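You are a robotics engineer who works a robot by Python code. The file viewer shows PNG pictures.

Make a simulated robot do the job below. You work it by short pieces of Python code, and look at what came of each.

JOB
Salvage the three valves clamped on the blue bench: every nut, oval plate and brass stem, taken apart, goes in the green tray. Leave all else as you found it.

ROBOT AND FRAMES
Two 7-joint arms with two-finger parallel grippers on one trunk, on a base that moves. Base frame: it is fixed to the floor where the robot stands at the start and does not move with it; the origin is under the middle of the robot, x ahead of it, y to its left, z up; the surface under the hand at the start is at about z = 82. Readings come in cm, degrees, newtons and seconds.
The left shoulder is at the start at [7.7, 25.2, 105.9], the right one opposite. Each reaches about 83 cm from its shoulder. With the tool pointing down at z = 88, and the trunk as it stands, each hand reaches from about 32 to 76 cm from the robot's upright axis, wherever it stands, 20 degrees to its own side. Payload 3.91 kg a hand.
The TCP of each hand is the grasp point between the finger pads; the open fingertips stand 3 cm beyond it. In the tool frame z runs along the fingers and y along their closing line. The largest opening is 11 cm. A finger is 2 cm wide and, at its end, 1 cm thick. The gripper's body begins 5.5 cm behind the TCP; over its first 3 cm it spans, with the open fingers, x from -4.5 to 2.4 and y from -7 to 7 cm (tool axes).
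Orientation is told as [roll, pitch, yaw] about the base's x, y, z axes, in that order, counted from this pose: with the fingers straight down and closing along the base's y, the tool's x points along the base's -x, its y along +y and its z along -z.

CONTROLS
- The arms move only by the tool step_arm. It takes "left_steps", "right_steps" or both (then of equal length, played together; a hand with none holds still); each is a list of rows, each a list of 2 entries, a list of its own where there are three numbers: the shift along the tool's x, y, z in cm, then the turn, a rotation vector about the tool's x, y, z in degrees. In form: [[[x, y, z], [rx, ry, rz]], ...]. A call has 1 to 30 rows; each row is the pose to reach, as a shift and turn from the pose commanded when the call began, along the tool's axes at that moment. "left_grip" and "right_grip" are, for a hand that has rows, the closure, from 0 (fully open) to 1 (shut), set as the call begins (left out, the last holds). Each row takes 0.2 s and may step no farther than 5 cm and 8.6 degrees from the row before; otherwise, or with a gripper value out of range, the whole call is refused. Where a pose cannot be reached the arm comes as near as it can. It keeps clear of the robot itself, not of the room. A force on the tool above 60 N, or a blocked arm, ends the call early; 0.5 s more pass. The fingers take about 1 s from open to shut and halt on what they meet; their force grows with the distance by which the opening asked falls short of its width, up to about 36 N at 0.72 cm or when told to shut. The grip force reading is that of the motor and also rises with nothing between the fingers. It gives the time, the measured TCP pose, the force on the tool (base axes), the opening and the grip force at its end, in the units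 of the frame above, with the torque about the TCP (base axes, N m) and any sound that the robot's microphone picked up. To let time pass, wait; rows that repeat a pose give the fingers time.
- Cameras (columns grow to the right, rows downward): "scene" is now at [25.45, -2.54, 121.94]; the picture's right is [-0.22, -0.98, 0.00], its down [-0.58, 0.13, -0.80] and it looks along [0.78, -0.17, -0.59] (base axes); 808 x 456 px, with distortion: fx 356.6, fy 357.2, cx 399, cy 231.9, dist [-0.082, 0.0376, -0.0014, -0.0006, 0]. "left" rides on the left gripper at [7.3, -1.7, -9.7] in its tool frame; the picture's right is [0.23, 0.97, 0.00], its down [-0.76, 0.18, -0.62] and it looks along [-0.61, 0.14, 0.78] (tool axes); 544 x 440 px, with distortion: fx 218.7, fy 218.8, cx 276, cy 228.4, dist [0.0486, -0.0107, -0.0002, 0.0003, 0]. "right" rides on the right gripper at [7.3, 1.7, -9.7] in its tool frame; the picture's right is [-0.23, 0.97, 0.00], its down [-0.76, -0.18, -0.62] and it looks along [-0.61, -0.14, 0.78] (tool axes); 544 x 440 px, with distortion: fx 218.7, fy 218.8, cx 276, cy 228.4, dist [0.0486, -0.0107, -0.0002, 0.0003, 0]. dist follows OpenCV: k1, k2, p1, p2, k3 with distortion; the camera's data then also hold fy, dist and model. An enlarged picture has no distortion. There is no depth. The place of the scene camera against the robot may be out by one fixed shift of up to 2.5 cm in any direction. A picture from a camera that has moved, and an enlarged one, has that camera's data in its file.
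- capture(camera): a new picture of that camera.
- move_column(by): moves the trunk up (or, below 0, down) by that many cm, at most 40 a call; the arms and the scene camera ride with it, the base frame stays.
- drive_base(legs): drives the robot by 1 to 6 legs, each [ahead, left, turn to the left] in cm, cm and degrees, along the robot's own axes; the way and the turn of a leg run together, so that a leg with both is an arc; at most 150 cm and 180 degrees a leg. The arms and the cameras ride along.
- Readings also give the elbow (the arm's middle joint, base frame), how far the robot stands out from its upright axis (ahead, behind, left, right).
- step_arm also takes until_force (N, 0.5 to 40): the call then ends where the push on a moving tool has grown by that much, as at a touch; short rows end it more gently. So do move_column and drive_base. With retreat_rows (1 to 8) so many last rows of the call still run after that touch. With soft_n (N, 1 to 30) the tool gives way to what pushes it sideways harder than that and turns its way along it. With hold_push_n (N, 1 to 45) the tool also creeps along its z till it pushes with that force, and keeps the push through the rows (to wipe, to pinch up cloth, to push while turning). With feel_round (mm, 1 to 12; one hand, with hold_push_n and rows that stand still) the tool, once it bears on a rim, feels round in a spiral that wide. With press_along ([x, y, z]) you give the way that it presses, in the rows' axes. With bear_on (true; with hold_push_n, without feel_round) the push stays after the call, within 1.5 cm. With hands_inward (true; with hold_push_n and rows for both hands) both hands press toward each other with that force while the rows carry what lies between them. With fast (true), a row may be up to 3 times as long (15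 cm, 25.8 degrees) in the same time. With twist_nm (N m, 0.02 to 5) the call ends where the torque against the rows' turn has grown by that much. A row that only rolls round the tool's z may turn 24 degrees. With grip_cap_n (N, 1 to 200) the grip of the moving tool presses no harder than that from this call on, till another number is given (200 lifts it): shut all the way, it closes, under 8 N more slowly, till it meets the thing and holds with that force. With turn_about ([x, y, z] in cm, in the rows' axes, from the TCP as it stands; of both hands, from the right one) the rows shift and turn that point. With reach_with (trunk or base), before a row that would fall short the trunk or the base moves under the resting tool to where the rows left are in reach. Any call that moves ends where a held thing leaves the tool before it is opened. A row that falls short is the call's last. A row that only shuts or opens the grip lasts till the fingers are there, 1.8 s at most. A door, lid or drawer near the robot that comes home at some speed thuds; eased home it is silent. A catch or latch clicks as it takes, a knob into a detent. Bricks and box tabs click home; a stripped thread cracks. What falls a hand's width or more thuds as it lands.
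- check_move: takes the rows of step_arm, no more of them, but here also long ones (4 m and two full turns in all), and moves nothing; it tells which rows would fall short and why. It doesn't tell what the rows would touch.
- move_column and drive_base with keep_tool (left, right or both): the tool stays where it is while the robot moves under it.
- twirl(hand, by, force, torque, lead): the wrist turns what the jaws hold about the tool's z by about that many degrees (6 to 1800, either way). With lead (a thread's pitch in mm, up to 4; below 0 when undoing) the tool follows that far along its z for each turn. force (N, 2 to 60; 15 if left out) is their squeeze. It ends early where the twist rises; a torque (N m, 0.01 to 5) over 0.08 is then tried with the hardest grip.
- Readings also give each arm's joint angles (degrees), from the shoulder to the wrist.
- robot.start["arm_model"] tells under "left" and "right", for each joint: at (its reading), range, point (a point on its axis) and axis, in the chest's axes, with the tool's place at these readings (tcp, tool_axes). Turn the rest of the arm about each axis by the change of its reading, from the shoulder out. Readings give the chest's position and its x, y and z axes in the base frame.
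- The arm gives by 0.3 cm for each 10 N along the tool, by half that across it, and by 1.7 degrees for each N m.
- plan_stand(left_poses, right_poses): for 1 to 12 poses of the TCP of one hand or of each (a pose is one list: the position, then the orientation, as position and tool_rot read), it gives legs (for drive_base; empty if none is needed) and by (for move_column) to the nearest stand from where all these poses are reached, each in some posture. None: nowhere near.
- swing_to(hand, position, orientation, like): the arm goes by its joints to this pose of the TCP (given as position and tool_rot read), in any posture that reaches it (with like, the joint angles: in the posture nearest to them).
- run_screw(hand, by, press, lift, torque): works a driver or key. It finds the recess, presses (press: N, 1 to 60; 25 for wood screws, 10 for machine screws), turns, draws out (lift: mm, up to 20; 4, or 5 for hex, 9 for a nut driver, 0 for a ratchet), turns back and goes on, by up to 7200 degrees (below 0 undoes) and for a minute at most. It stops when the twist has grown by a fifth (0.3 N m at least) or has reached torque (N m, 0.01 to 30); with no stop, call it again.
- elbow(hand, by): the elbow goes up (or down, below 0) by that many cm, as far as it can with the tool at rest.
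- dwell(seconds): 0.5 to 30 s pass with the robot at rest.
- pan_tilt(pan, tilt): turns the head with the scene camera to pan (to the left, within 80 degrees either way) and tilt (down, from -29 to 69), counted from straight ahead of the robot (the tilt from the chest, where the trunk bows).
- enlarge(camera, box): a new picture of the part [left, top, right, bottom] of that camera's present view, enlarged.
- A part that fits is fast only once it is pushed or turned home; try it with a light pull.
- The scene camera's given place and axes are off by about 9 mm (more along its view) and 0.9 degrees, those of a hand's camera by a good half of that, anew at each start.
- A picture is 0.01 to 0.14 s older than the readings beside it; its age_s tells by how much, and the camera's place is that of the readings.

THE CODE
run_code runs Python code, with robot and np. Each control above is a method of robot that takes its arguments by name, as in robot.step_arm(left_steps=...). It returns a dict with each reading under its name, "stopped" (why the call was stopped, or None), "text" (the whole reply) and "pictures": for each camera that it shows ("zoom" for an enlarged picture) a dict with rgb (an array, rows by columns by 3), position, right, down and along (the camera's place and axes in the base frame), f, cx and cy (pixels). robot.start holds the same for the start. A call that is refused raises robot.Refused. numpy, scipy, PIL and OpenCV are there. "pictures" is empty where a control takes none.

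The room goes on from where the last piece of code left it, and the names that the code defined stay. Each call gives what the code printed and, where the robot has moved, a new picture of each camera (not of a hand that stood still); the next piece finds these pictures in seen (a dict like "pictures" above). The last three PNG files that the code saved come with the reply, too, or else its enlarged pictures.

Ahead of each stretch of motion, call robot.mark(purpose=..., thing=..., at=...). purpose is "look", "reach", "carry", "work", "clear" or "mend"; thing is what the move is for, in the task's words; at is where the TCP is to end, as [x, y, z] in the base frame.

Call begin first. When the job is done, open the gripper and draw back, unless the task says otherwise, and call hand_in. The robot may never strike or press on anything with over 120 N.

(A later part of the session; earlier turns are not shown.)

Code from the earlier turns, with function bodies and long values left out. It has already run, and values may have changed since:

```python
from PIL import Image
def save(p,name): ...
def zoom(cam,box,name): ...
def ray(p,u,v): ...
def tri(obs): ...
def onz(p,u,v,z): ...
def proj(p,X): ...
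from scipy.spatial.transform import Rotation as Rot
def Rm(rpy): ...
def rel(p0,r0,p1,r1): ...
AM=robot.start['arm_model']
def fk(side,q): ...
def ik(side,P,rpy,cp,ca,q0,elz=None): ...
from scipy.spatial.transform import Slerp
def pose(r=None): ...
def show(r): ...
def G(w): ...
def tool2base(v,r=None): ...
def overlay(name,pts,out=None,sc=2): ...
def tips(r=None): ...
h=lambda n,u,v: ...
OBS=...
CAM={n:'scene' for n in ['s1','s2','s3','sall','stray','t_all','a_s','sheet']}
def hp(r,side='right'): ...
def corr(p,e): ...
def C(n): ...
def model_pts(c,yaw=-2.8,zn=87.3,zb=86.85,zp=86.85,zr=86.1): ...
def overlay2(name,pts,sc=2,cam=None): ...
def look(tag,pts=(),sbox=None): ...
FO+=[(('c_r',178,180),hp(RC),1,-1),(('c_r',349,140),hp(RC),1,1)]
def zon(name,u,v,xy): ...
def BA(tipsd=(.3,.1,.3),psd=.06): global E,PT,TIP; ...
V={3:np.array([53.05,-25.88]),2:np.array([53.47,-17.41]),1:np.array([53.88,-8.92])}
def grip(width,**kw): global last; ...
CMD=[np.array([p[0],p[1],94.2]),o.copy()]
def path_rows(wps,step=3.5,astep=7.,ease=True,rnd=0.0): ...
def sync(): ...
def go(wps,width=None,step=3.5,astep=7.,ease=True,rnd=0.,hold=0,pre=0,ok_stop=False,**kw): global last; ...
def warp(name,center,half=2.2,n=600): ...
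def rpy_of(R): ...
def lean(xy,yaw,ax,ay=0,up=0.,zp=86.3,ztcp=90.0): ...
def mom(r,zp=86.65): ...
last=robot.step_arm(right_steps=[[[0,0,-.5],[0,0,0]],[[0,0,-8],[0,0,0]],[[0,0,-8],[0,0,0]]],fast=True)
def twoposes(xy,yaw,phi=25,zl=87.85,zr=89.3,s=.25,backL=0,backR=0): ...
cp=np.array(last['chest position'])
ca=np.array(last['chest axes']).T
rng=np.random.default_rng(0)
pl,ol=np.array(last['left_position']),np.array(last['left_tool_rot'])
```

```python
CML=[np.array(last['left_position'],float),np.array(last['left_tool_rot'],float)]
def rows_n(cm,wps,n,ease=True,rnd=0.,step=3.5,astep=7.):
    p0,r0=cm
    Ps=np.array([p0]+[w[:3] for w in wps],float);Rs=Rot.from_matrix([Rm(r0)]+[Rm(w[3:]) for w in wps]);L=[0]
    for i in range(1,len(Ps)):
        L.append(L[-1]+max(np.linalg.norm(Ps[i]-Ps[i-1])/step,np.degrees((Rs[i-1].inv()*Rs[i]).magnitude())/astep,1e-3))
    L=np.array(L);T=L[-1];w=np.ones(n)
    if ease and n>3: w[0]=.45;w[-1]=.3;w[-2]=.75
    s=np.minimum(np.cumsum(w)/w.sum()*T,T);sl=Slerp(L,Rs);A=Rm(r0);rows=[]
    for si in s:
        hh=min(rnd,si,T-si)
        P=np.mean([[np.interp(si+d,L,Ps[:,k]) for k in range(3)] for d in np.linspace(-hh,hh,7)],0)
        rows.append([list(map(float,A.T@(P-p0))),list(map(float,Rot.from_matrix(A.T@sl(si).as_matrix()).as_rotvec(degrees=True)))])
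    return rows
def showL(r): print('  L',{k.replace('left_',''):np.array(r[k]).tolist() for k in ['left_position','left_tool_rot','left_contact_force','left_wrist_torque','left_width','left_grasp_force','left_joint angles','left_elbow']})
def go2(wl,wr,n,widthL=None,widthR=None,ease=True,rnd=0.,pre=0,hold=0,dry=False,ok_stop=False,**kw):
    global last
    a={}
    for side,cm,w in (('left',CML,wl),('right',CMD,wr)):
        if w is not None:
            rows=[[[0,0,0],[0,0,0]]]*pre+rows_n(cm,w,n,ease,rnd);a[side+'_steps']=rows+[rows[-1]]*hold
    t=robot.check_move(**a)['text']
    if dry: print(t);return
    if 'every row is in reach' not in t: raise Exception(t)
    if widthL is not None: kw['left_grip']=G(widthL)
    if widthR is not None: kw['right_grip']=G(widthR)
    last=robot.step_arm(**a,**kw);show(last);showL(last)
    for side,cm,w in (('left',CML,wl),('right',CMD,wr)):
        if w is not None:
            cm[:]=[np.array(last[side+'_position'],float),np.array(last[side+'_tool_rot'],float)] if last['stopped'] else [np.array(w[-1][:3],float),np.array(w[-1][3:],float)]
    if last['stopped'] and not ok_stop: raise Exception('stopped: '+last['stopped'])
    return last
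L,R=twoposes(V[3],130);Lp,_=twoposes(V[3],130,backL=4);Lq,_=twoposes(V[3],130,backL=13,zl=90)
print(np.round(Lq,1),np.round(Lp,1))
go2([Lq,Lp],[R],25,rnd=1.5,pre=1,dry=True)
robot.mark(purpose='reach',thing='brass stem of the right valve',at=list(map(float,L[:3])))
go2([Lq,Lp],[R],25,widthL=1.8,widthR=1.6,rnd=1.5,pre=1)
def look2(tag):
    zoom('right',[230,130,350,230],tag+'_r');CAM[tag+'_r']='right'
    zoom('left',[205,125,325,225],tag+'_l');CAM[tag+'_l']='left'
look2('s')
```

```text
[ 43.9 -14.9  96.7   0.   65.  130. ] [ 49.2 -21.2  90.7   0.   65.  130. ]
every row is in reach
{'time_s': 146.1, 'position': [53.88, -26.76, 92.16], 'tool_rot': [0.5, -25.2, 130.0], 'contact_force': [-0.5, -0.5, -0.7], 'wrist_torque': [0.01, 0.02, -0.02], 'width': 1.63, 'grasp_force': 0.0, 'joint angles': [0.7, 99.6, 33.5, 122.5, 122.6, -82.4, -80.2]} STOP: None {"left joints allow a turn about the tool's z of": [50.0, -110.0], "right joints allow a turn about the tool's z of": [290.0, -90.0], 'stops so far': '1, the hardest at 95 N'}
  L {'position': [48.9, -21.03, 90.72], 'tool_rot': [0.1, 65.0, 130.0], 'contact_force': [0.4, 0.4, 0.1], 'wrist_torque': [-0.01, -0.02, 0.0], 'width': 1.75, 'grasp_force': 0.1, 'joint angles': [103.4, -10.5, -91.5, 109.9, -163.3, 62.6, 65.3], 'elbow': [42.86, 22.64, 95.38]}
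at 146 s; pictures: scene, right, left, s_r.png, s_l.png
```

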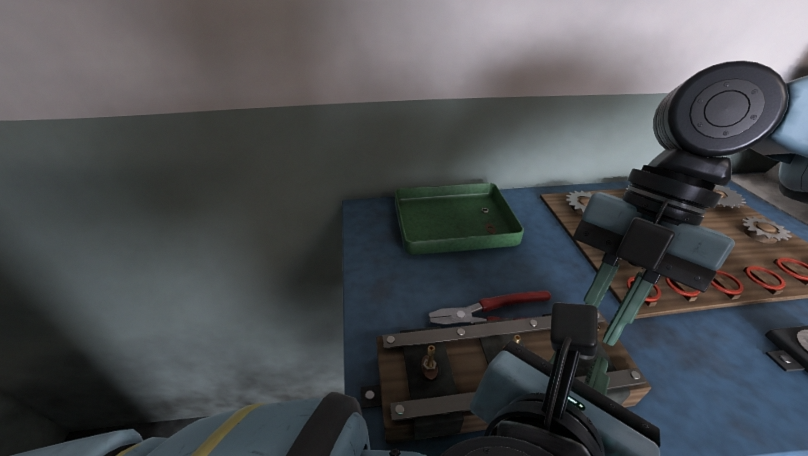

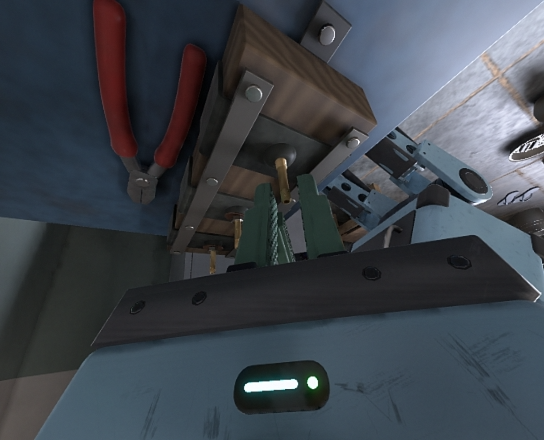

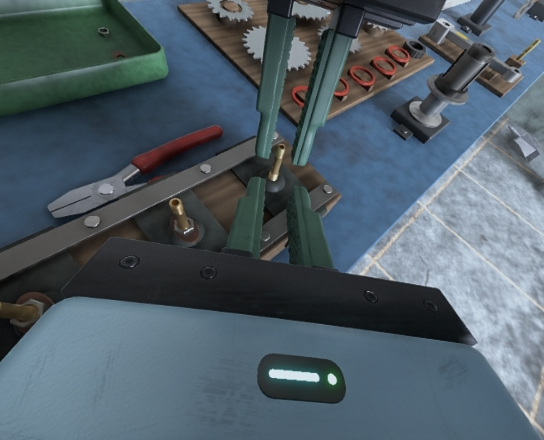

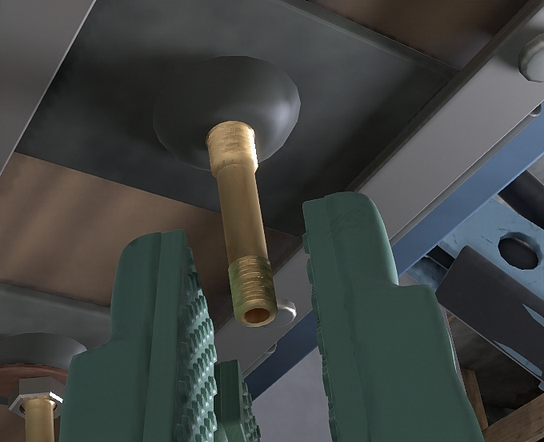

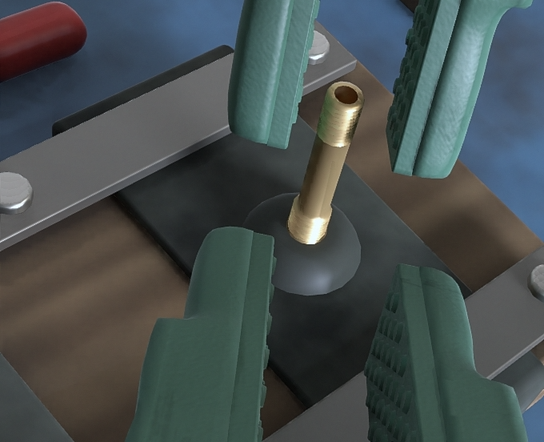

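```python
RS=robot.capture(camera='left');print(RS.get('left_position'),RS.get('right_position'))
RS=RS if 'left_position' in RS else last
OBS['top3']+=[('s_l',345,94),('s_r',257,316),('g_r',262,314)]
FO+=[(('s_l',274,236),hp(RS,'left'),1,-1),(('s_l',399,264),hp(RS,'left'),1,1),(('s_l',288,149),hp(RS),-1,-1),(('s_l',392,172),hp(RS),-1,1),(('s_r',185,231),hp(RS),1,-1),(('s_r',303,202),hp(RS),1,1)]
BA()
print(zon('s_l',310,228,PT['top3'][:2]))
```

```text
None None
{'scene': [1.03, 0.54, 2.04, 0.78, 0.39, 0.2], 'right': [-0.57, 0.19, -0.38, -0.58, -0.56, 0.19], 'left': [-0.06, 0.19, -0.44, -0.22, -0.34, -0.05]} [0.93 0.07 3.1 ] 36.94136080129781
top1 [53.88 -8.9  90.19] [0.05 0.04 0.06]
top2 [ 53.48 -17.38  90.17] [0.03 0.03 0.05]
top3 [ 53.09 -25.86  90.2 ] [0.02 0.02 0.04]
nut1 [53.88 -8.92 87.34] [0.05 0.04 0.06]
nut2 [ 53.48 -17.39  87.35] [0.03 0.03 0.05]
nut3 [ 53.07 -25.87  87.34] [0.03 0.03 0.05]
N1 [50.18 -5.2  86.8 ] [0.1  0.06 0.17]
N2 [ 49.9  -12.97  86.63] [0.04 0.03 0.06]
N3 [ 49.51 -21.44  86.63] [0.03 0.03 0.05]
N4 [ 49.14 -29.2   86.62] [0.05 0.04 0.08]
F1 [57.87 -5.58 86.65] [0.06 0.05 0.08]
F2 [ 57.5  -13.33  86.63] [0.04 0.04 0.06]
F3 [ 57.09 -21.81  86.63] [0.03 0.03 0.06]
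F4 [ 56.73 -29.56  86.62] [0.03 0.03 0.06]
pivot [ 62.21 -15.19  83.29] [0.06 0.05 0.09]
[('tip', 'R0', array([-0.08, -0.12]))]
[[ 0.01 -0.04  0.03]
 [-0.05  0.   -0.04]
 [-0.01  0.04 -0.02]
 [ 0.02 -0.01  0.  ]
 [ 0.19  0.03  0.05]
 [ 0.08  0.1   0.03]
 [-0.08  0.01 -0.02]
 [-0.03  0.02 -0.01]
 [ 0.06 -0.02 -0.01]
 [-0.02  0.01 -0.01]
 [ 0.02  0.03  0.03]
 [ 0.1   0.06 -0.08]]
[ 53.05 -25.88  86.73]
at 146 s; pictures: none, as the robot has not moved
```

```python
V[3]=np.array([53.11,-25.89])
L,R=twoposes(V[3],130)
go2([L],None,9,until_force=5)
Z0=[[[0,0,0],[0,0,0]]]
last=robot.step_arm(left_steps=Z0,right_steps=Z0,left_grip=1,right_grip=1);show(last);showL(last)
look2('t')
```

```text
{'time_s': 148.4, 'position': [53.86, -26.78, 92.17], 'tool_rot': [0.5, -25.2, 130.0], 'contact_force': [0.2, 1.2, 0.1], 'wrist_torque': [0.01, 0.03, -0.03], 'width': 1.63, 'grasp_force': 0.1, 'joint angles': [0.6, 99.6, 33.4, 122.6, 122.4, -82.2, -80.2]} STOP: None {"left joints allow a turn about the tool's z of": [30.0, -110.0], 'stops so far': '1, the hardest at 95 N'}
  L {'position': [51.28, -23.84, 89.11], 'tool_rot': [0.0, 65.0, 130.0], 'contact_force': [0.0, 0.0, 0.0], 'wrist_torque': [-0.01, -0.02, 0.0], 'width': 1.75, 'grasp_force': 0.1, 'joint angles': [102.5, -14.3, -92.9, 100.3, -163.9, 56.8, 64.6], 'elbow': [42.35, 20.22, 95.1]}
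{'time_s': 149.0, 'position': [53.92, -26.72, 92.18], 'tool_rot': [0.2, -25.2, 130.0], 'contact_force': [1.7, 1.7, -0.1], 'wrist_torque': [0.04, -0.08, 0.0], 'width': 0.51, 'grasp_force': 35.9, 'joint angles': [0.6, 99.6, 33.4, 122.6, 122.4, -82.1, -80.2]} STOP: None {'left_mean force': [0.05, 0.12, 0.44], 'right_mean force': [0.74, 0.83, 0.17], "left joints allow a turn about the tool's z of": [30.0, -110.0], "right joints allow a turn about the tool's z of": [290.0, -90.0], 'stops so far': '1, the hardest at 95 N'}
  L {'position': [51.29, -23.82, 89.12], 'tool_rot': [0.0, 65.0, 130.0], 'contact_force': [0.4, 0.9, -0.1], 'wrist_torque': [-0.01, -0.03, 0.04], 'width': 0.48, 'grasp_force': 36.0, 'joint angles': [102.5, -14.3, -92.9, 100.3, -163.9, 56.8, 64.6], 'elbow': [42.35, 20.22, 95.1]}
at 149 s; pictures: scene, right, left, t_r.png, t_l.png
```

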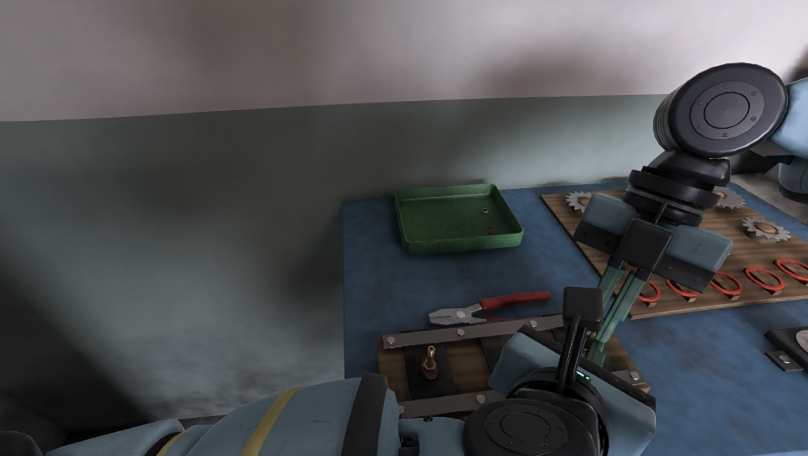

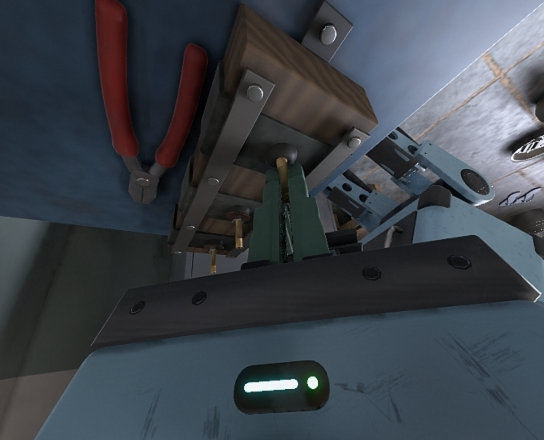

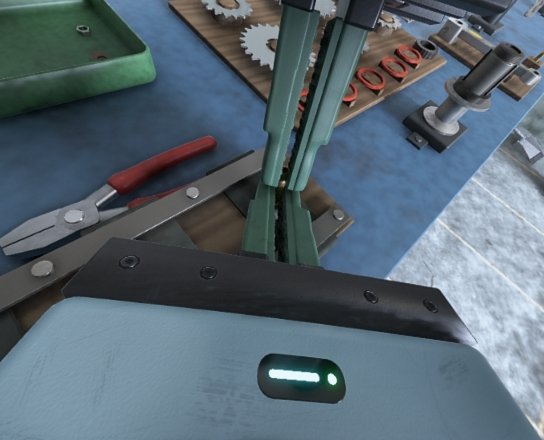

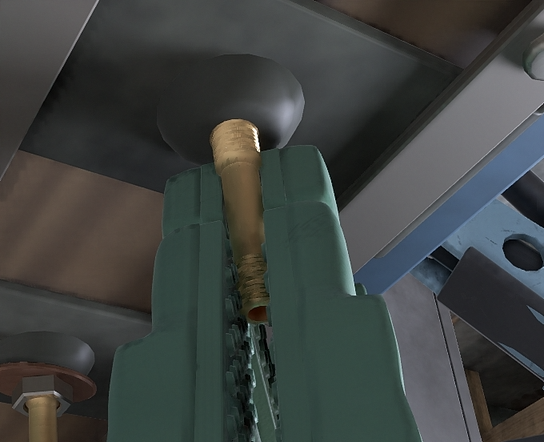

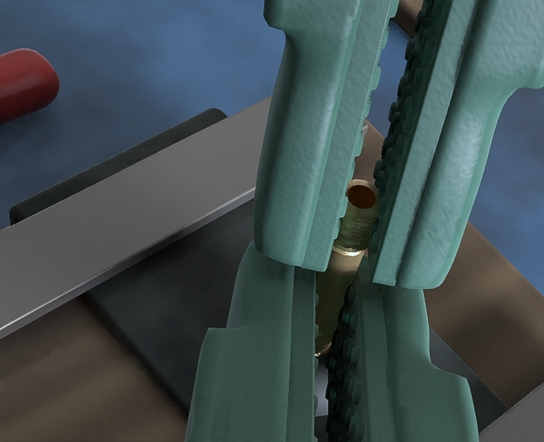

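```python
def up(P,d): 
    P=list(P);P[2]+=d;return P
robot.mark(purpose='work',thing='brass stem of the right valve',at=list(map(float,up(R,2)[:3])))
go2([up(L,.7)],[up(R,.85)],6,ease=False,hold=2,ok_stop=True)
look2('u')
```

```text
{'time_s': 150.7, 'position': [53.93, -26.72, 92.19], 'tool_rot': [0.4, -25.0, 129.9], 'contact_force': [5.0, 2.5, -20.0], 'wrist_torque': [-0.08, -0.25, -0.08], 'width': 0.51, 'grasp_force': 37.1, 'joint angles': [0.9, 99.6, 33.4, 123.0, 122.2, -82.1, -79.7]} STOP: None {'left_mean force': [-5.91, 1.56, -15.45], 'right_mean force': [3.92, 2.74, -19.83], "left joints allow a turn about the tool's z of": [30.0, -120.0], "right joints allow a turn about the tool's z of": [290.0, -90.0], 'stops so far': '1, the hardest at 95 N'}
  L {'position': [51.3, -23.9, 89.21], 'tool_rot': [0.3, 63.6, 130.0], 'contact_force': [-6.0, 2.1, -14.5], 'wrist_torque': [0.34, 0.28, -0.1], 'width': 0.49, 'grasp_force': 36.3, 'joint angles': [103.3, -14.5, -92.5, 100.4, -161.7, 57.4, 63.8], 'elbow': [42.8, 19.86, 95.48]}
at 151 s; pictures: scene, u_r.png, u_l.png
```

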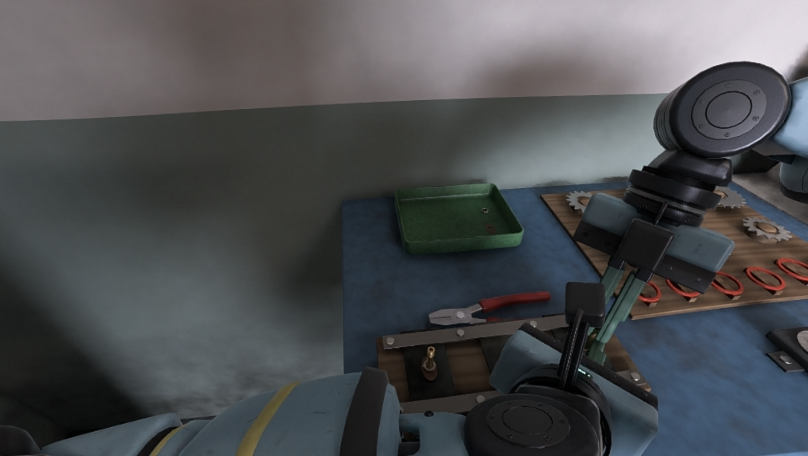

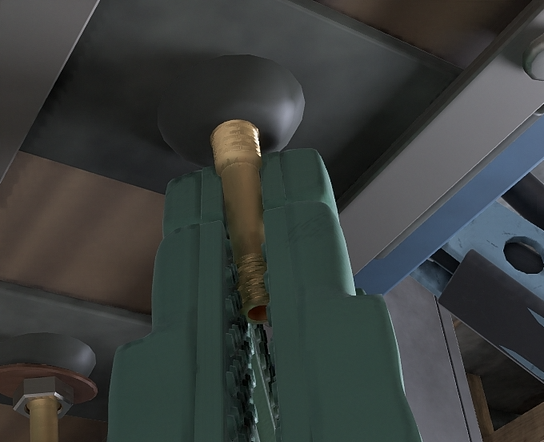

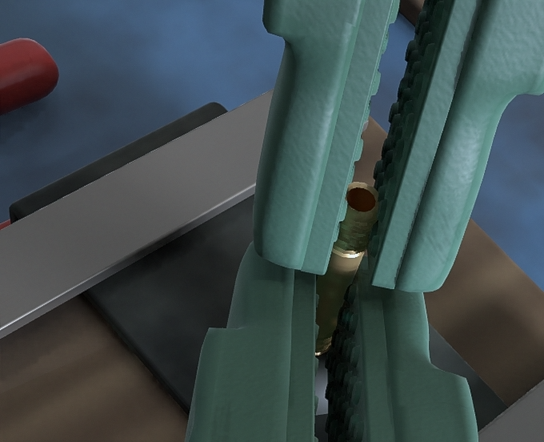

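```python
go2([up(L,1.15)],[up(R,1.15)],3,ease=False,hold=2,ok_stop=True)
look2('v')
```

```text
{'time_s': 151.8, 'position': [53.78, -26.74, 92.42], 'tool_rot': [0.5, -24.9, 129.9], 'contact_force': [4.3, 3.1, -23.0], 'wrist_torque': [-0.09, -0.28, -0.07], 'width': 0.51, 'grasp_force': 36.1, 'joint angles': [1.2, 99.7, 33.6, 123.0, 122.4, -82.5, -79.4]} STOP: None {'left_mean force': [-5.79, 1.68, -21.0], 'right_mean force': [4.11, 3.19, -22.72], "left joints allow a turn about the tool's z of": [30.0, -120.0], "right joints allow a turn about the tool's z of": [290.0, -90.0], 'stops so far': '1, the hardest at 95 N'}
  L {'position': [51.39, -23.84, 89.2], 'tool_rot': [0.3, 63.1, 130.1], 'contact_force': [-6.0, 1.6, -20.8], 'wrist_torque': [0.48, 0.39, -0.1], 'width': 0.48, 'grasp_force': 35.8, 'joint angles': [104.7, -14.7, -92.8, 100.4, -160.4, 57.5, 64.4], 'elbow': [42.78, 19.92, 96.19]}
at 152 s; pictures: scene, v_r.png, v_l.png
```

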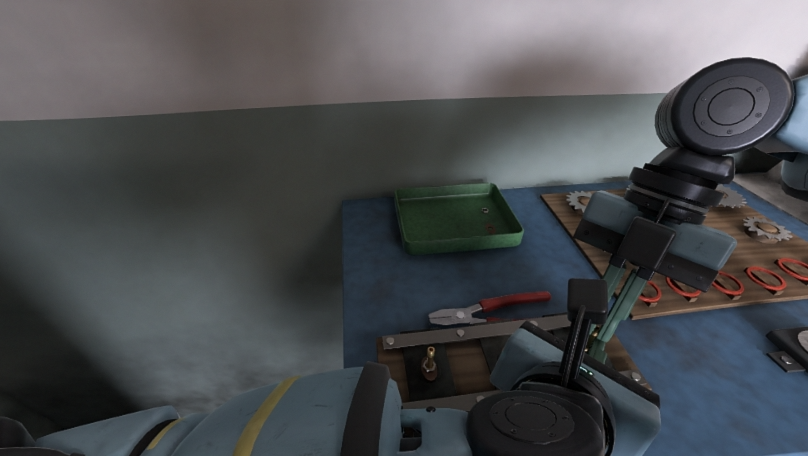

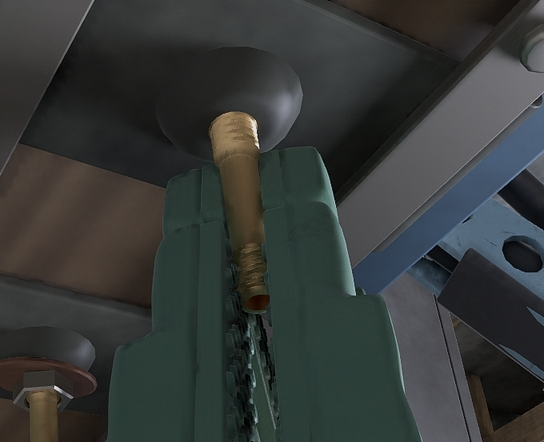

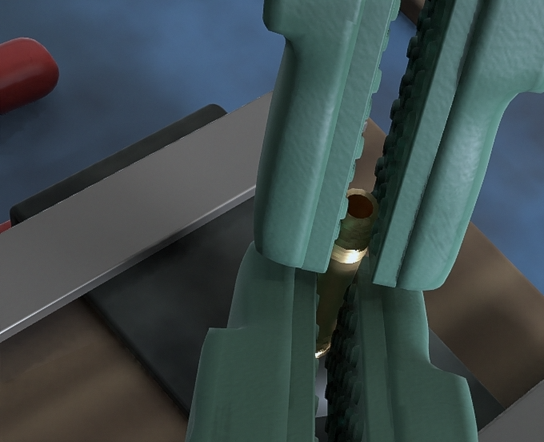

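```python
zoom('left',[0,150,150,270],'pl2');CAM['pl2']='left'
zoom('right',[258,138,312,182],'base');CAM['base']='right'
ims=[warp(n,[53.1,-25.88,86.9],half=.8,n=400) for n in ('i_s','k_s','p_s','r_s')]
ims2=[warp(n,[53.1,-25.88,89.9],half=.8,n=400) for n in ('g_s','i_s','p_s','l_s')]
Image.fromarray(np.vstack([np.hstack(ims),np.hstack(ims2)])).save('cmp.png')
```

```text
at 152 s; pictures: pl2.png, base.png, cmp.png
```

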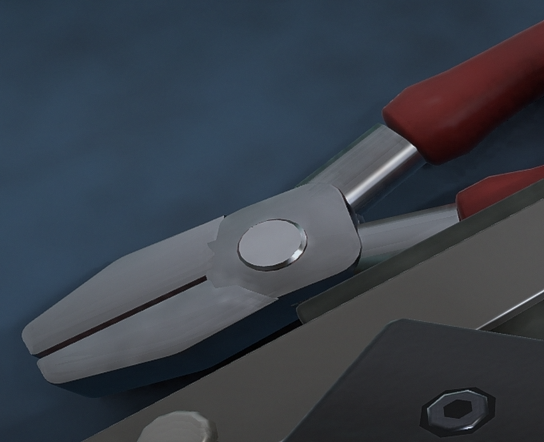

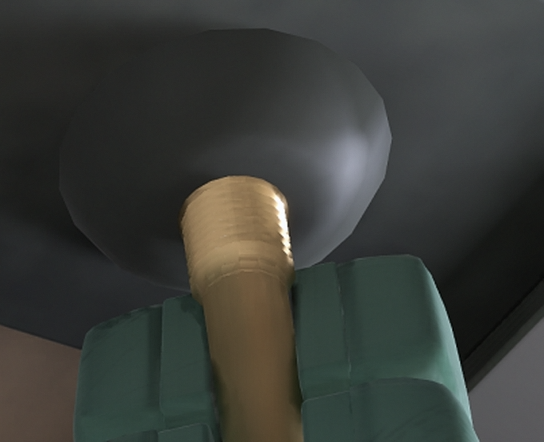

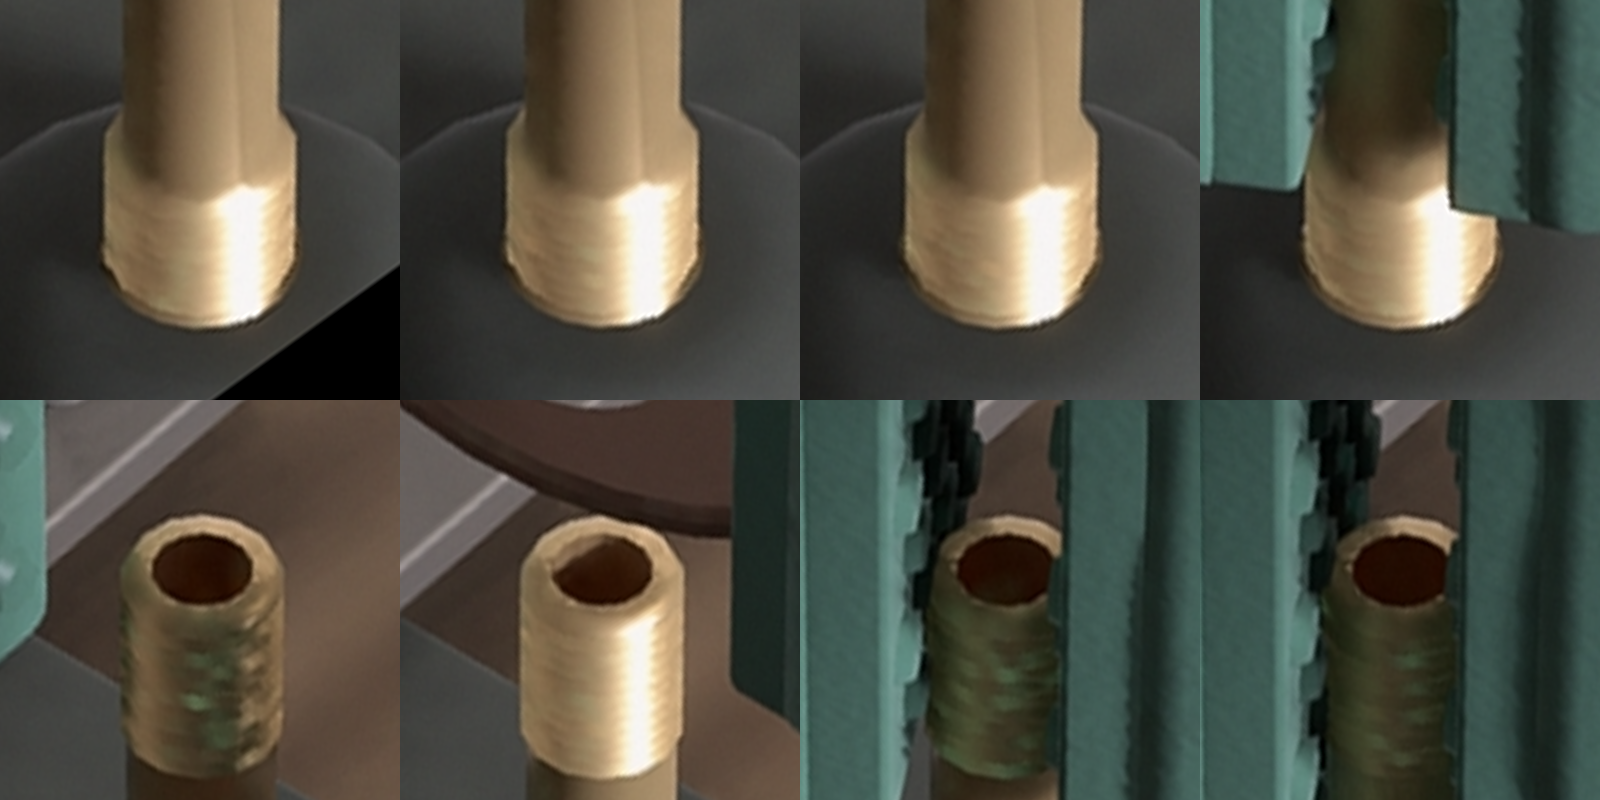

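```python
last=robot.dwell(seconds=5);show(last);showL(last)
```

```text
{'time_s': 156.8, 'position': [53.78, -26.74, 92.45], 'tool_rot': [0.5, -24.9, 129.9], 'contact_force': [3.8, 2.9, -21.3], 'wrist_torque': [-0.05, -0.3, -0.07], 'width': 0.51, 'grasp_force': 35.9, 'joint angles': [1.2, 99.7, 33.6, 123.0, 122.5, -82.5, -79.5]} STOP: None {'left_mean force': [-5.91, 1.22, -20.85], 'right_mean force': [3.82, 3.41, -21.94], 'stops so far': '1, the hardest at 95 N'}
  L {'position': [51.39, -23.84, 89.23], 'tool_rot': [0.3, 63.1, 130.1], 'contact_force': [-5.2, -0.4, -20.0], 'wrist_torque': [0.44, 0.37, -0.1], 'width': 0.5, 'grasp_force': 36.0, 'joint angles': [104.7, -14.7, -92.8, 100.4, -160.4, 57.5, 64.4], 'elbow': [42.78, 19.92, 96.19]}
at 157 s; pictures: scene
```

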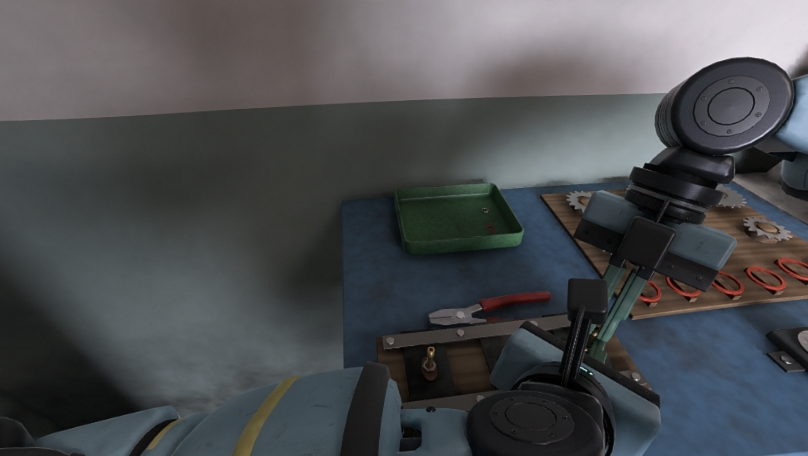

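```python
def wrench(r,xy):
    out=[];c=np.array([*xy,86.7])
    for s in ('left','right'):
        F=np.array(r.get(s+'_mean force',r[s+'_contact_force']));T=np.array(r[s+'_wrist_torque'])+np.cross((np.array(r[s+'_position'])-c)/100,F);out.append(np.r_[F,T])
    print('   wrench L',out[0].round(2),'R',out[1].round(2),'sum',(out[0]+out[1]).round(2));return out[0]+out[1]
for y in (134,136,138,140):
    a,b=twoposes(V[3],y);go2([up(a,.25)],[up(b,.45)],4,dry=True)
a,b=twoposes(V[3],136)
go2([up(L,.25),up(a,.25)],[up(R,.45),up(b,.45)],6,ease=False,hold=2,ok_stop=True);wrench(last,V[3])
zoom('right',[258,138,312,182],'base2');CAM['base2']='right'
look2('w')
```

```text
every row is in reach
left hand would fall short: row 4 (row 4: the arm would meet the robot's body; short by 0.3 cm and 2.0 degrees; another posture of the arm reaches the last pose; with reach_with the robot looks for a place from which the rows are in reach)
left hand would fall short: row 3, 4 (row 3: the arm would meet the robot's body; short by 0.4 cm and 3.0 degrees; another posture of the arm reaches the last pose; with reach_with the robot looks for a place from which the rows are in reach)
left hand would fall short: row 3, 4 (row 3: the arm would meet the robot's body; short by 0.5 cm and 4.0 degrees; the last pose is in reach with the trunk moved by 5.0 cm; with reach_with the robot looks for a place from which the rows are in reach)
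{'time_s': 158.5, 'position': [53.91, -26.71, 92.45], 'tool_rot': [-0.2, -25.1, 136.2], 'contact_force': [3.7, 3.6, -2.1], 'wrist_torque': [0.0, -0.1, -0.07], 'width': 0.46, 'grasp_force': 36.3, 'joint angles': [-0.3, 101.8, 33.9, 121.6, 123.9, -82.9, -86.3]} STOP: None {'left_mean force': [-2.95, 1.82, -6.17], 'right_mean force': [3.89, 3.05, -2.46], "left joints allow a turn about the tool's z of": [0.0, -100.0], "right joints allow a turn about the tool's z of": [290.0, -80.0], 'stops so far': '1, the hardest at 95 N'}
  L {'position': [51.33, -23.87, 89.24], 'tool_rot': [-0.4, 64.5, 133.3], 'contact_force': [-2.8, 2.2, -5.5], 'wrist_torque': [0.16, 0.1, -0.05], 'width': 0.46, 'grasp_force': 35.8, 'joint angles': [110.9, -16.9, -97.9, 100.3, -163.2, 59.6, 76.6], 'elbow': [43.7, 18.81, 99.42]}
   wrench L [-2.95  1.82 -6.17 -0.01 -0.08 -0.02] R [ 3.89  3.05 -2.46 -0.16  0.14 -0.01] sum [ 0.94  4.87 -8.63 -0.17  0.06 -0.04]
at 159 s; pictures: scene, right, left, base2.png, w_r.png, w_l.png
```

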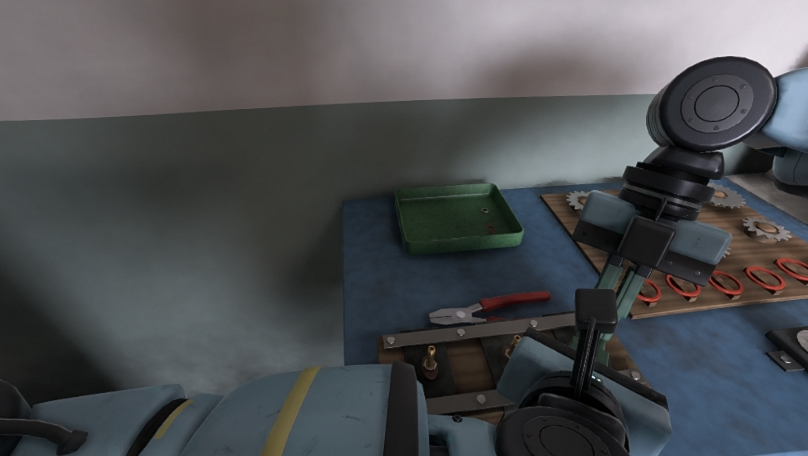

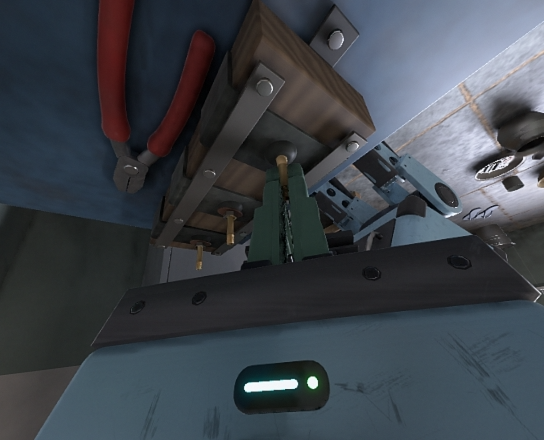

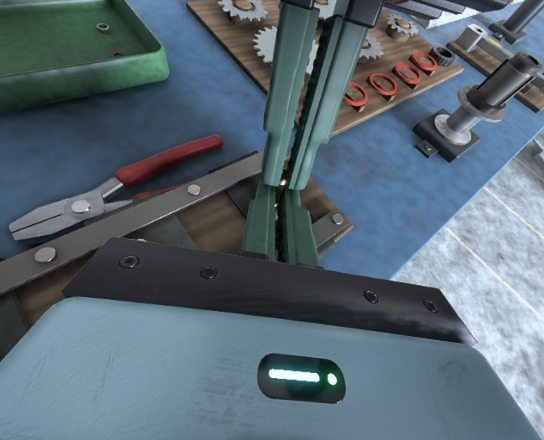

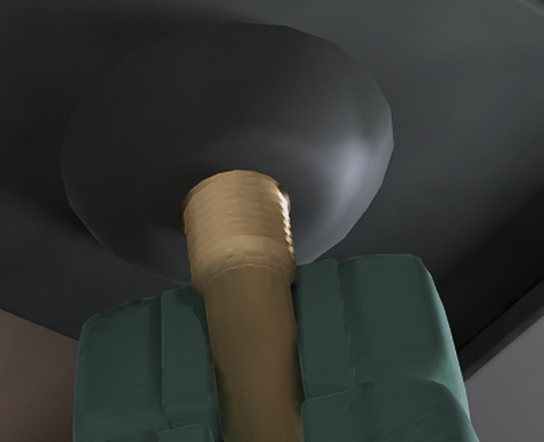

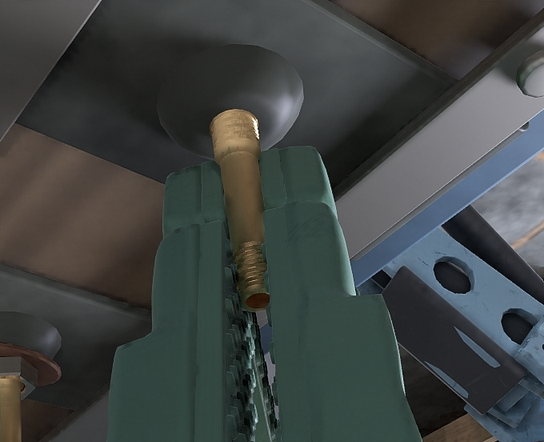

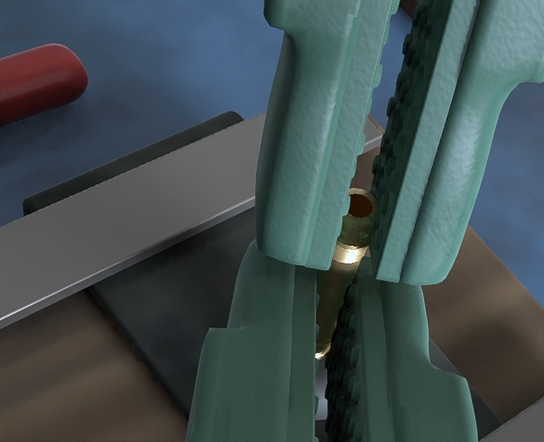

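```python
CML[1]=np.array([0,65,136.])
a,b=twoposes(V[3],128);a2,b2=twoposes(V[3],123)
go2([up(a,.25)],[up(b,.45)],4,ease=False,hold=1,ok_stop=True);wrench(last,V[3])
if last['left_tool_rot'][2]>127:
    go2([up(a2,.25)],[up(b2,.45)],3,ease=False,hold=2,ok_stop=True);wrench(last,V[3])
zoom('right',[258,138,312,182],'base3');CAM['base3']='right'
Image.fromarray(np.hstack([warp(n,[53.1,-25.88,86.9],half=.7,n=500) for n in ('base','base2','base3')])).save('cmp.png')
```

```text
{'time_s': 159.8, 'position': [53.75, -26.73, 92.32], 'tool_rot': [0.1, -25.0, 128.3], 'contact_force': [3.8, 3.2, -5.0], 'wrist_torque': [0.06, -0.07, -0.07], 'width': 0.46, 'grasp_force': 36.0, 'joint angles': [2.0, 98.6, 33.2, 123.2, 122.0, -82.4, -78.0]} STOP: None {"left joints allow a turn about the tool's z of": [20.0, -140.0], "right joints allow a turn about the tool's z of": [290.0, -90.0], 'stops so far': '1, the hardest at 95 N'}
  L {'position': [51.6, -23.82, 89.26], 'tool_rot': [0.1, 64.5, 125.8], 'contact_force': [-3.4, 2.2, -7.6], 'wrist_torque': [0.24, 0.07, -0.09], 'width': 0.46, 'grasp_force': 35.8, 'joint angles': [112.6, -13.7, -98.1, 100.3, -159.7, 49.1, 71.7], 'elbow': [43.96, 21.08, 100.3]}
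   wrench L [-3.4   2.2  -7.6   0.03 -0.13 -0.05] R [ 3.8   3.2  -5.   -0.08  0.18 -0.02] sum [  0.4    5.4  -12.6   -0.05   0.04  -0.07]
at 160 s; pictures: scene, right, left, base3.png, cmp.png
```

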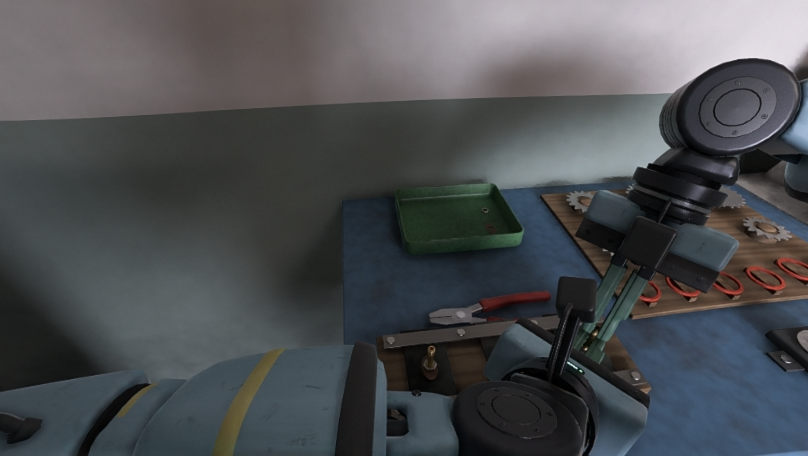

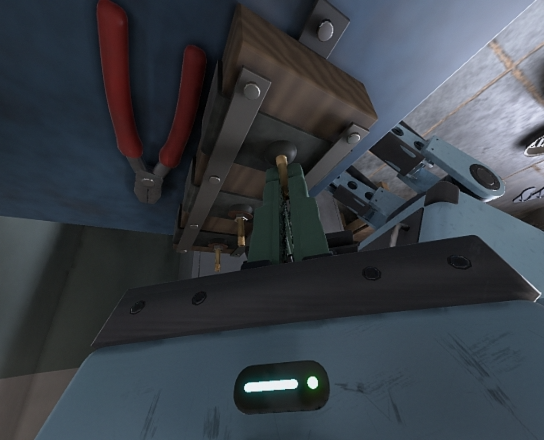

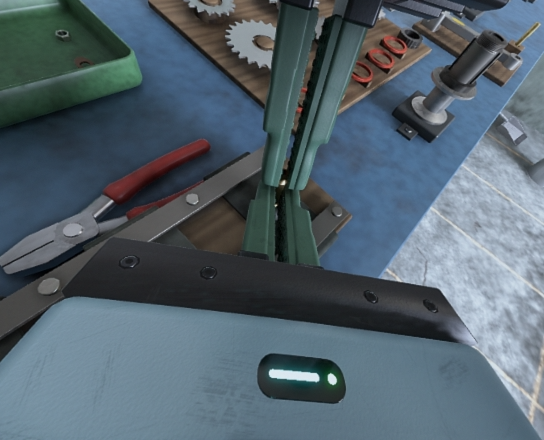

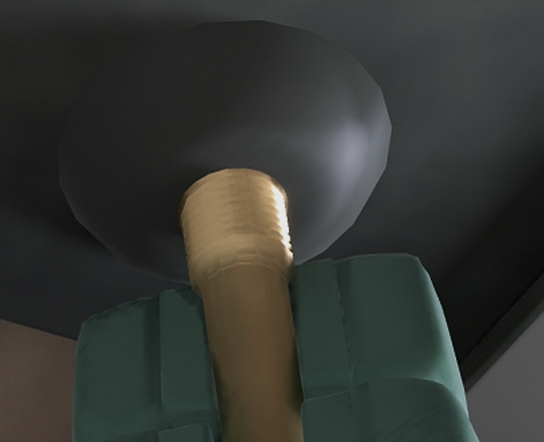

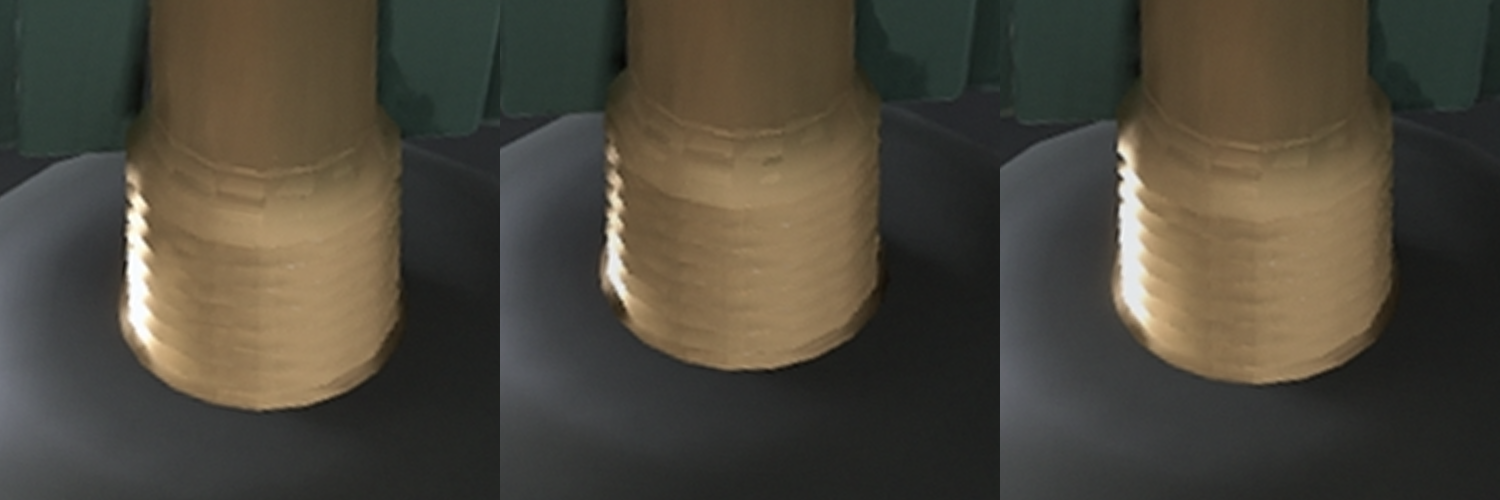

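```python
CML[1]=np.array([0,65,125.7]);CML[0]=np.array([51.65,-23.85,89.45])
Lc=[*CML[0],*CML[1]];Rc=[*CMD[0],*CMD[1]]
def xf(P,xy,ang,lat,dz,yaw=127):
    b=np.array([np.cos(np.radians(yaw)),np.sin(np.radians(yaw)),0]);c=np.cross(b,[0,0,1]);piv=np.array([*xy,86.7])
    Q=Rot.from_rotvec(b*ang,degrees=True).as_matrix()
    return [*(piv+Q@(np.array(P[:3])-piv)+c*lat+[0,0,dz]),*rpy_of(Q@Rm(P[3:]))]
print(np.round(xf(Rc,V[3],7,.5,0),2),np.round(xf(Rc,V[3],7,0,0),2),np.round(Rc,2))
for sg in (1,-1):
    go2([xf(Lc,V[3],6*sg,.5*sg,.75)],[xf(Rc,V[3],7*sg,.5*sg,.55)],5,dry=True)
for sg in (-1,1):
    r=go2([xf(Lc,V[3],6*sg,.5*sg,.75)],[xf(Rc,V[3],7*sg,.5*sg,.55)],6,ease=False,hold=2,ok_stop=True);w=wrench(r,V[3])
    if r['stopped'] or w[2]>-25 or r['right_width']<.2: break
look2('x')
```

```text
[ 54.88 -26.19  92.5    7.72 -24.92 124.74] [ 54.48 -26.49  92.5    7.72 -24.92 124.74] [ 53.91 -26.92  92.54   0.   -25.   128.  ]
every row is in reach
every row is in reach
{'time_s': 161.5, 'position': [53.32, -27.19, 92.37], 'tool_rot': [-7.8, -24.8, 130.9], 'contact_force': [14.8, 14.8, -18.5], 'wrist_torque': [0.05, -0.35, -0.21], 'width': 0.45, 'grasp_force': 35.8, 'joint angles': [5.9, 88.4, 34.8, 127.4, 116.5, -84.5, -77.2]} STOP: None {'left_mean force': [1.15, 5.05, -19.5], 'right_mean force': [14.34, 14.26, -17.63], "left joints allow a turn about the tool's z of": [0.0, -130.0], "right joints allow a turn about the tool's z of": [250.0, -90.0], 'stops so far': '1, the hardest at 95 N'}
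  L {'position': [51.42, -23.94, 89.29], 'tool_rot': [-12.3, 62.8, 115.0], 'contact_force': [1.6, 5.9, -18.0], 'wrist_torque': [0.39, 0.45, 0.06], 'width': 0.46, 'grasp_force': 36.6, 'joint angles': [115.6, -15.8, -99.5, 100.5, -159.4, 52.8, 70.7], 'elbow': [44.11, 19.76, 101.44]}
   wrench L [  1.15   5.05 -19.5   -0.12   0.15  -0.05] R [ 1.434e+01  1.426e+01 -1.763e+01 -5.300e-01  5.000e-01  1.000e-02] sum [ 15.49  19.31 -37.13  -0.65   0.65  -0.04]
{'time_s': 163.2, 'position': [54.37, -26.47, 92.42], 'tool_rot': [8.6, -24.6, 125.0], 'contact_force': [-7.6, -8.2, -16.8], 'wrist_torque': [-0.23, -0.11, 0.09], 'width': 0.45, 'grasp_force': 35.7, 'joint angles': [-2.0, 107.8, 32.5, 119.0, 127.5, -82.2, -78.2]} STOP: None {'left_mean force': [-9.32, -0.94, -21.12], 'right_mean force': [-6.88, -6.91, -17.41], "left joints allow a turn about the tool's z of": [30.0, -100.0], "right joints allow a turn about the tool's z of": [280.0, -90.0], 'stops so far': '1, the hardest at 95 N'}
  L {'position': [51.78, -23.64, 89.34], 'tool_rot': [12.5, 63.0, 136.2], 'contact_force': [-9.5, -0.1, -20.9], 'wrist_torque': [0.63, 0.24, -0.26], 'width': 0.46, 'grasp_force': 35.6, 'joint angles': [112.4, -12.1, -97.3, 99.8, -156.1, 44.9, 72.8], 'elbow': [44.22, 21.85, 100.17]}
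   wrench L [ -9.32  -0.94 -21.12   0.18  -0.29  -0.04] R [ -6.88  -6.91 -17.41   0.27  -0.28  -0.04] sum [-16.2   -7.85 -38.53   0.45  -0.57  -0.07]
at 163 s; pictures: scene, right, left, x_r.png, x_l.png
```

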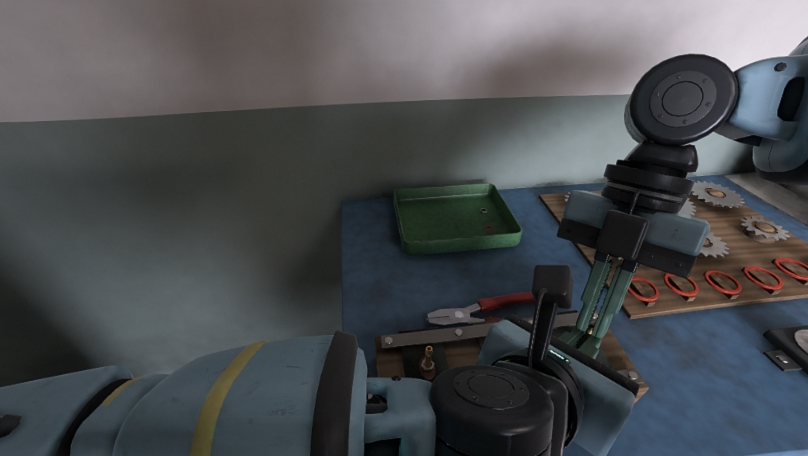

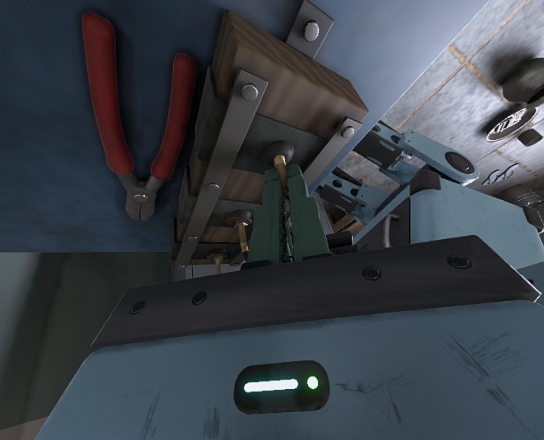

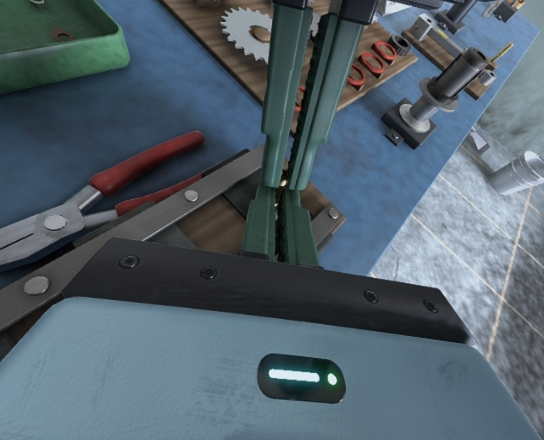

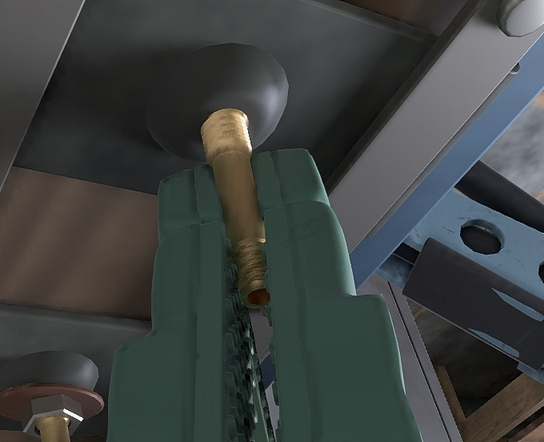

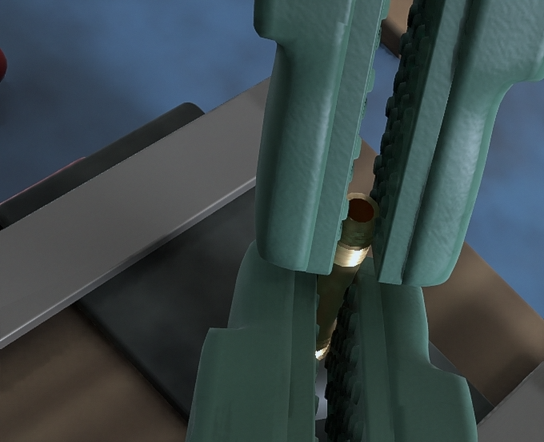

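```python
r=go2([xf(Lc,V[3],0,0.1,.8)],[xf(Rc,V[3],0,0.1,.65)],4,ease=False,ok_stop=True);wrench(r,V[3])
r=go2([xf(Lc,V[3],0,0.1,2.8)],[xf(Rc,V[3],0,0.1,2.75)],2,ease=False,ok_stop=True);wrench(r,V[3])
look2('y')
```

```text
{'time_s': 164.5, 'position': [53.76, -26.82, 92.45], 'tool_rot': [0.4, -24.8, 128.1], 'contact_force': [-0.9, -0.8, -20.4], 'wrist_torque': [-0.19, -0.09, 0.03], 'width': 0.47, 'grasp_force': 35.9, 'joint angles': [2.6, 99.3, 32.4, 123.2, 122.3, -82.1, -77.8]} STOP: None {"left joints allow a turn about the tool's z of": [20.0, -150.0], "right joints allow a turn about the tool's z of": [290.0, -90.0], 'stops so far': '1, the hardest at 95 N'}
  L {'position': [51.54, -23.81, 89.4], 'tool_rot': [0.5, 63.6, 125.9], 'contact_force': [-5.6, 1.0, -19.3], 'wrist_torque': [0.39, 0.43, -0.12], 'width': 0.45, 'grasp_force': 35.9, 'joint angles': [113.5, -13.7, -98.2, 100.2, -157.9, 48.7, 71.4], 'elbow': [43.9, 20.83, 100.55]}
   wrench L [ -5.6    1.   -19.3   -0.04  -0.02  -0.02] R [-9.00e-01 -8.00e-01 -2.04e+01  5.00e-02 -1.00e-02  2.00e-02] sum [-6.50e+00  2.00e-01 -3.97e+01  1.00e-02 -3.00e-02 -0.00e+00]
{'time_s': 166.1, 'position': [53.85, -26.86, 95.28], 'tool_rot': [0.3, -25.2, 128.1], 'contact_force': [-0.6, -0.1, -0.1], 'wrist_torque': [-0.03, 0.03, 0.01], 'width': 0.01, 'grasp_force': 25.2, 'joint angles': [5.3, 99.6, 34.1, 122.0, 125.3, -85.4, -77.1]} STOP: stopped in row 2 (right hand): the held thing left the tool; the commanded pose is now the measured one {"left joints allow a turn about the tool's z of": [10.0, -90.0], "right joints allow a turn about the tool's z of": [290.0, -90.0], 'stops so far': '1, the hardest at 95 N', 'stopped in row 2 (right hand)': 'the held thing left the tool; the commanded pose is now the measured one'}
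  L {'position': [51.73, -23.7, 92.47], 'tool_rot': [-0.2, 65.3, 125.6], 'contact_force': [-0.1, 1.0, 1.2], 'wrist_torque': [0.01, -0.02, -0.01], 'width': 0.0, 'grasp_force': 27.8, 'joint angles': [116.1, -13.5, -95.8, 101.3, -156.6, 49.6, 71.6], 'elbow': [44.15, 20.85, 102.39]}
   wrench L [-0.1   1.    1.2  -0.02 -0.01 -0.02] R [-0.6  -0.1  -0.1  -0.02 -0.02  0.  ] sum [-0.7   0.9   1.1  -0.04 -0.03 -0.02]
at 166 s; pictures: scene, right, left, y_r.png, y_l.png
```

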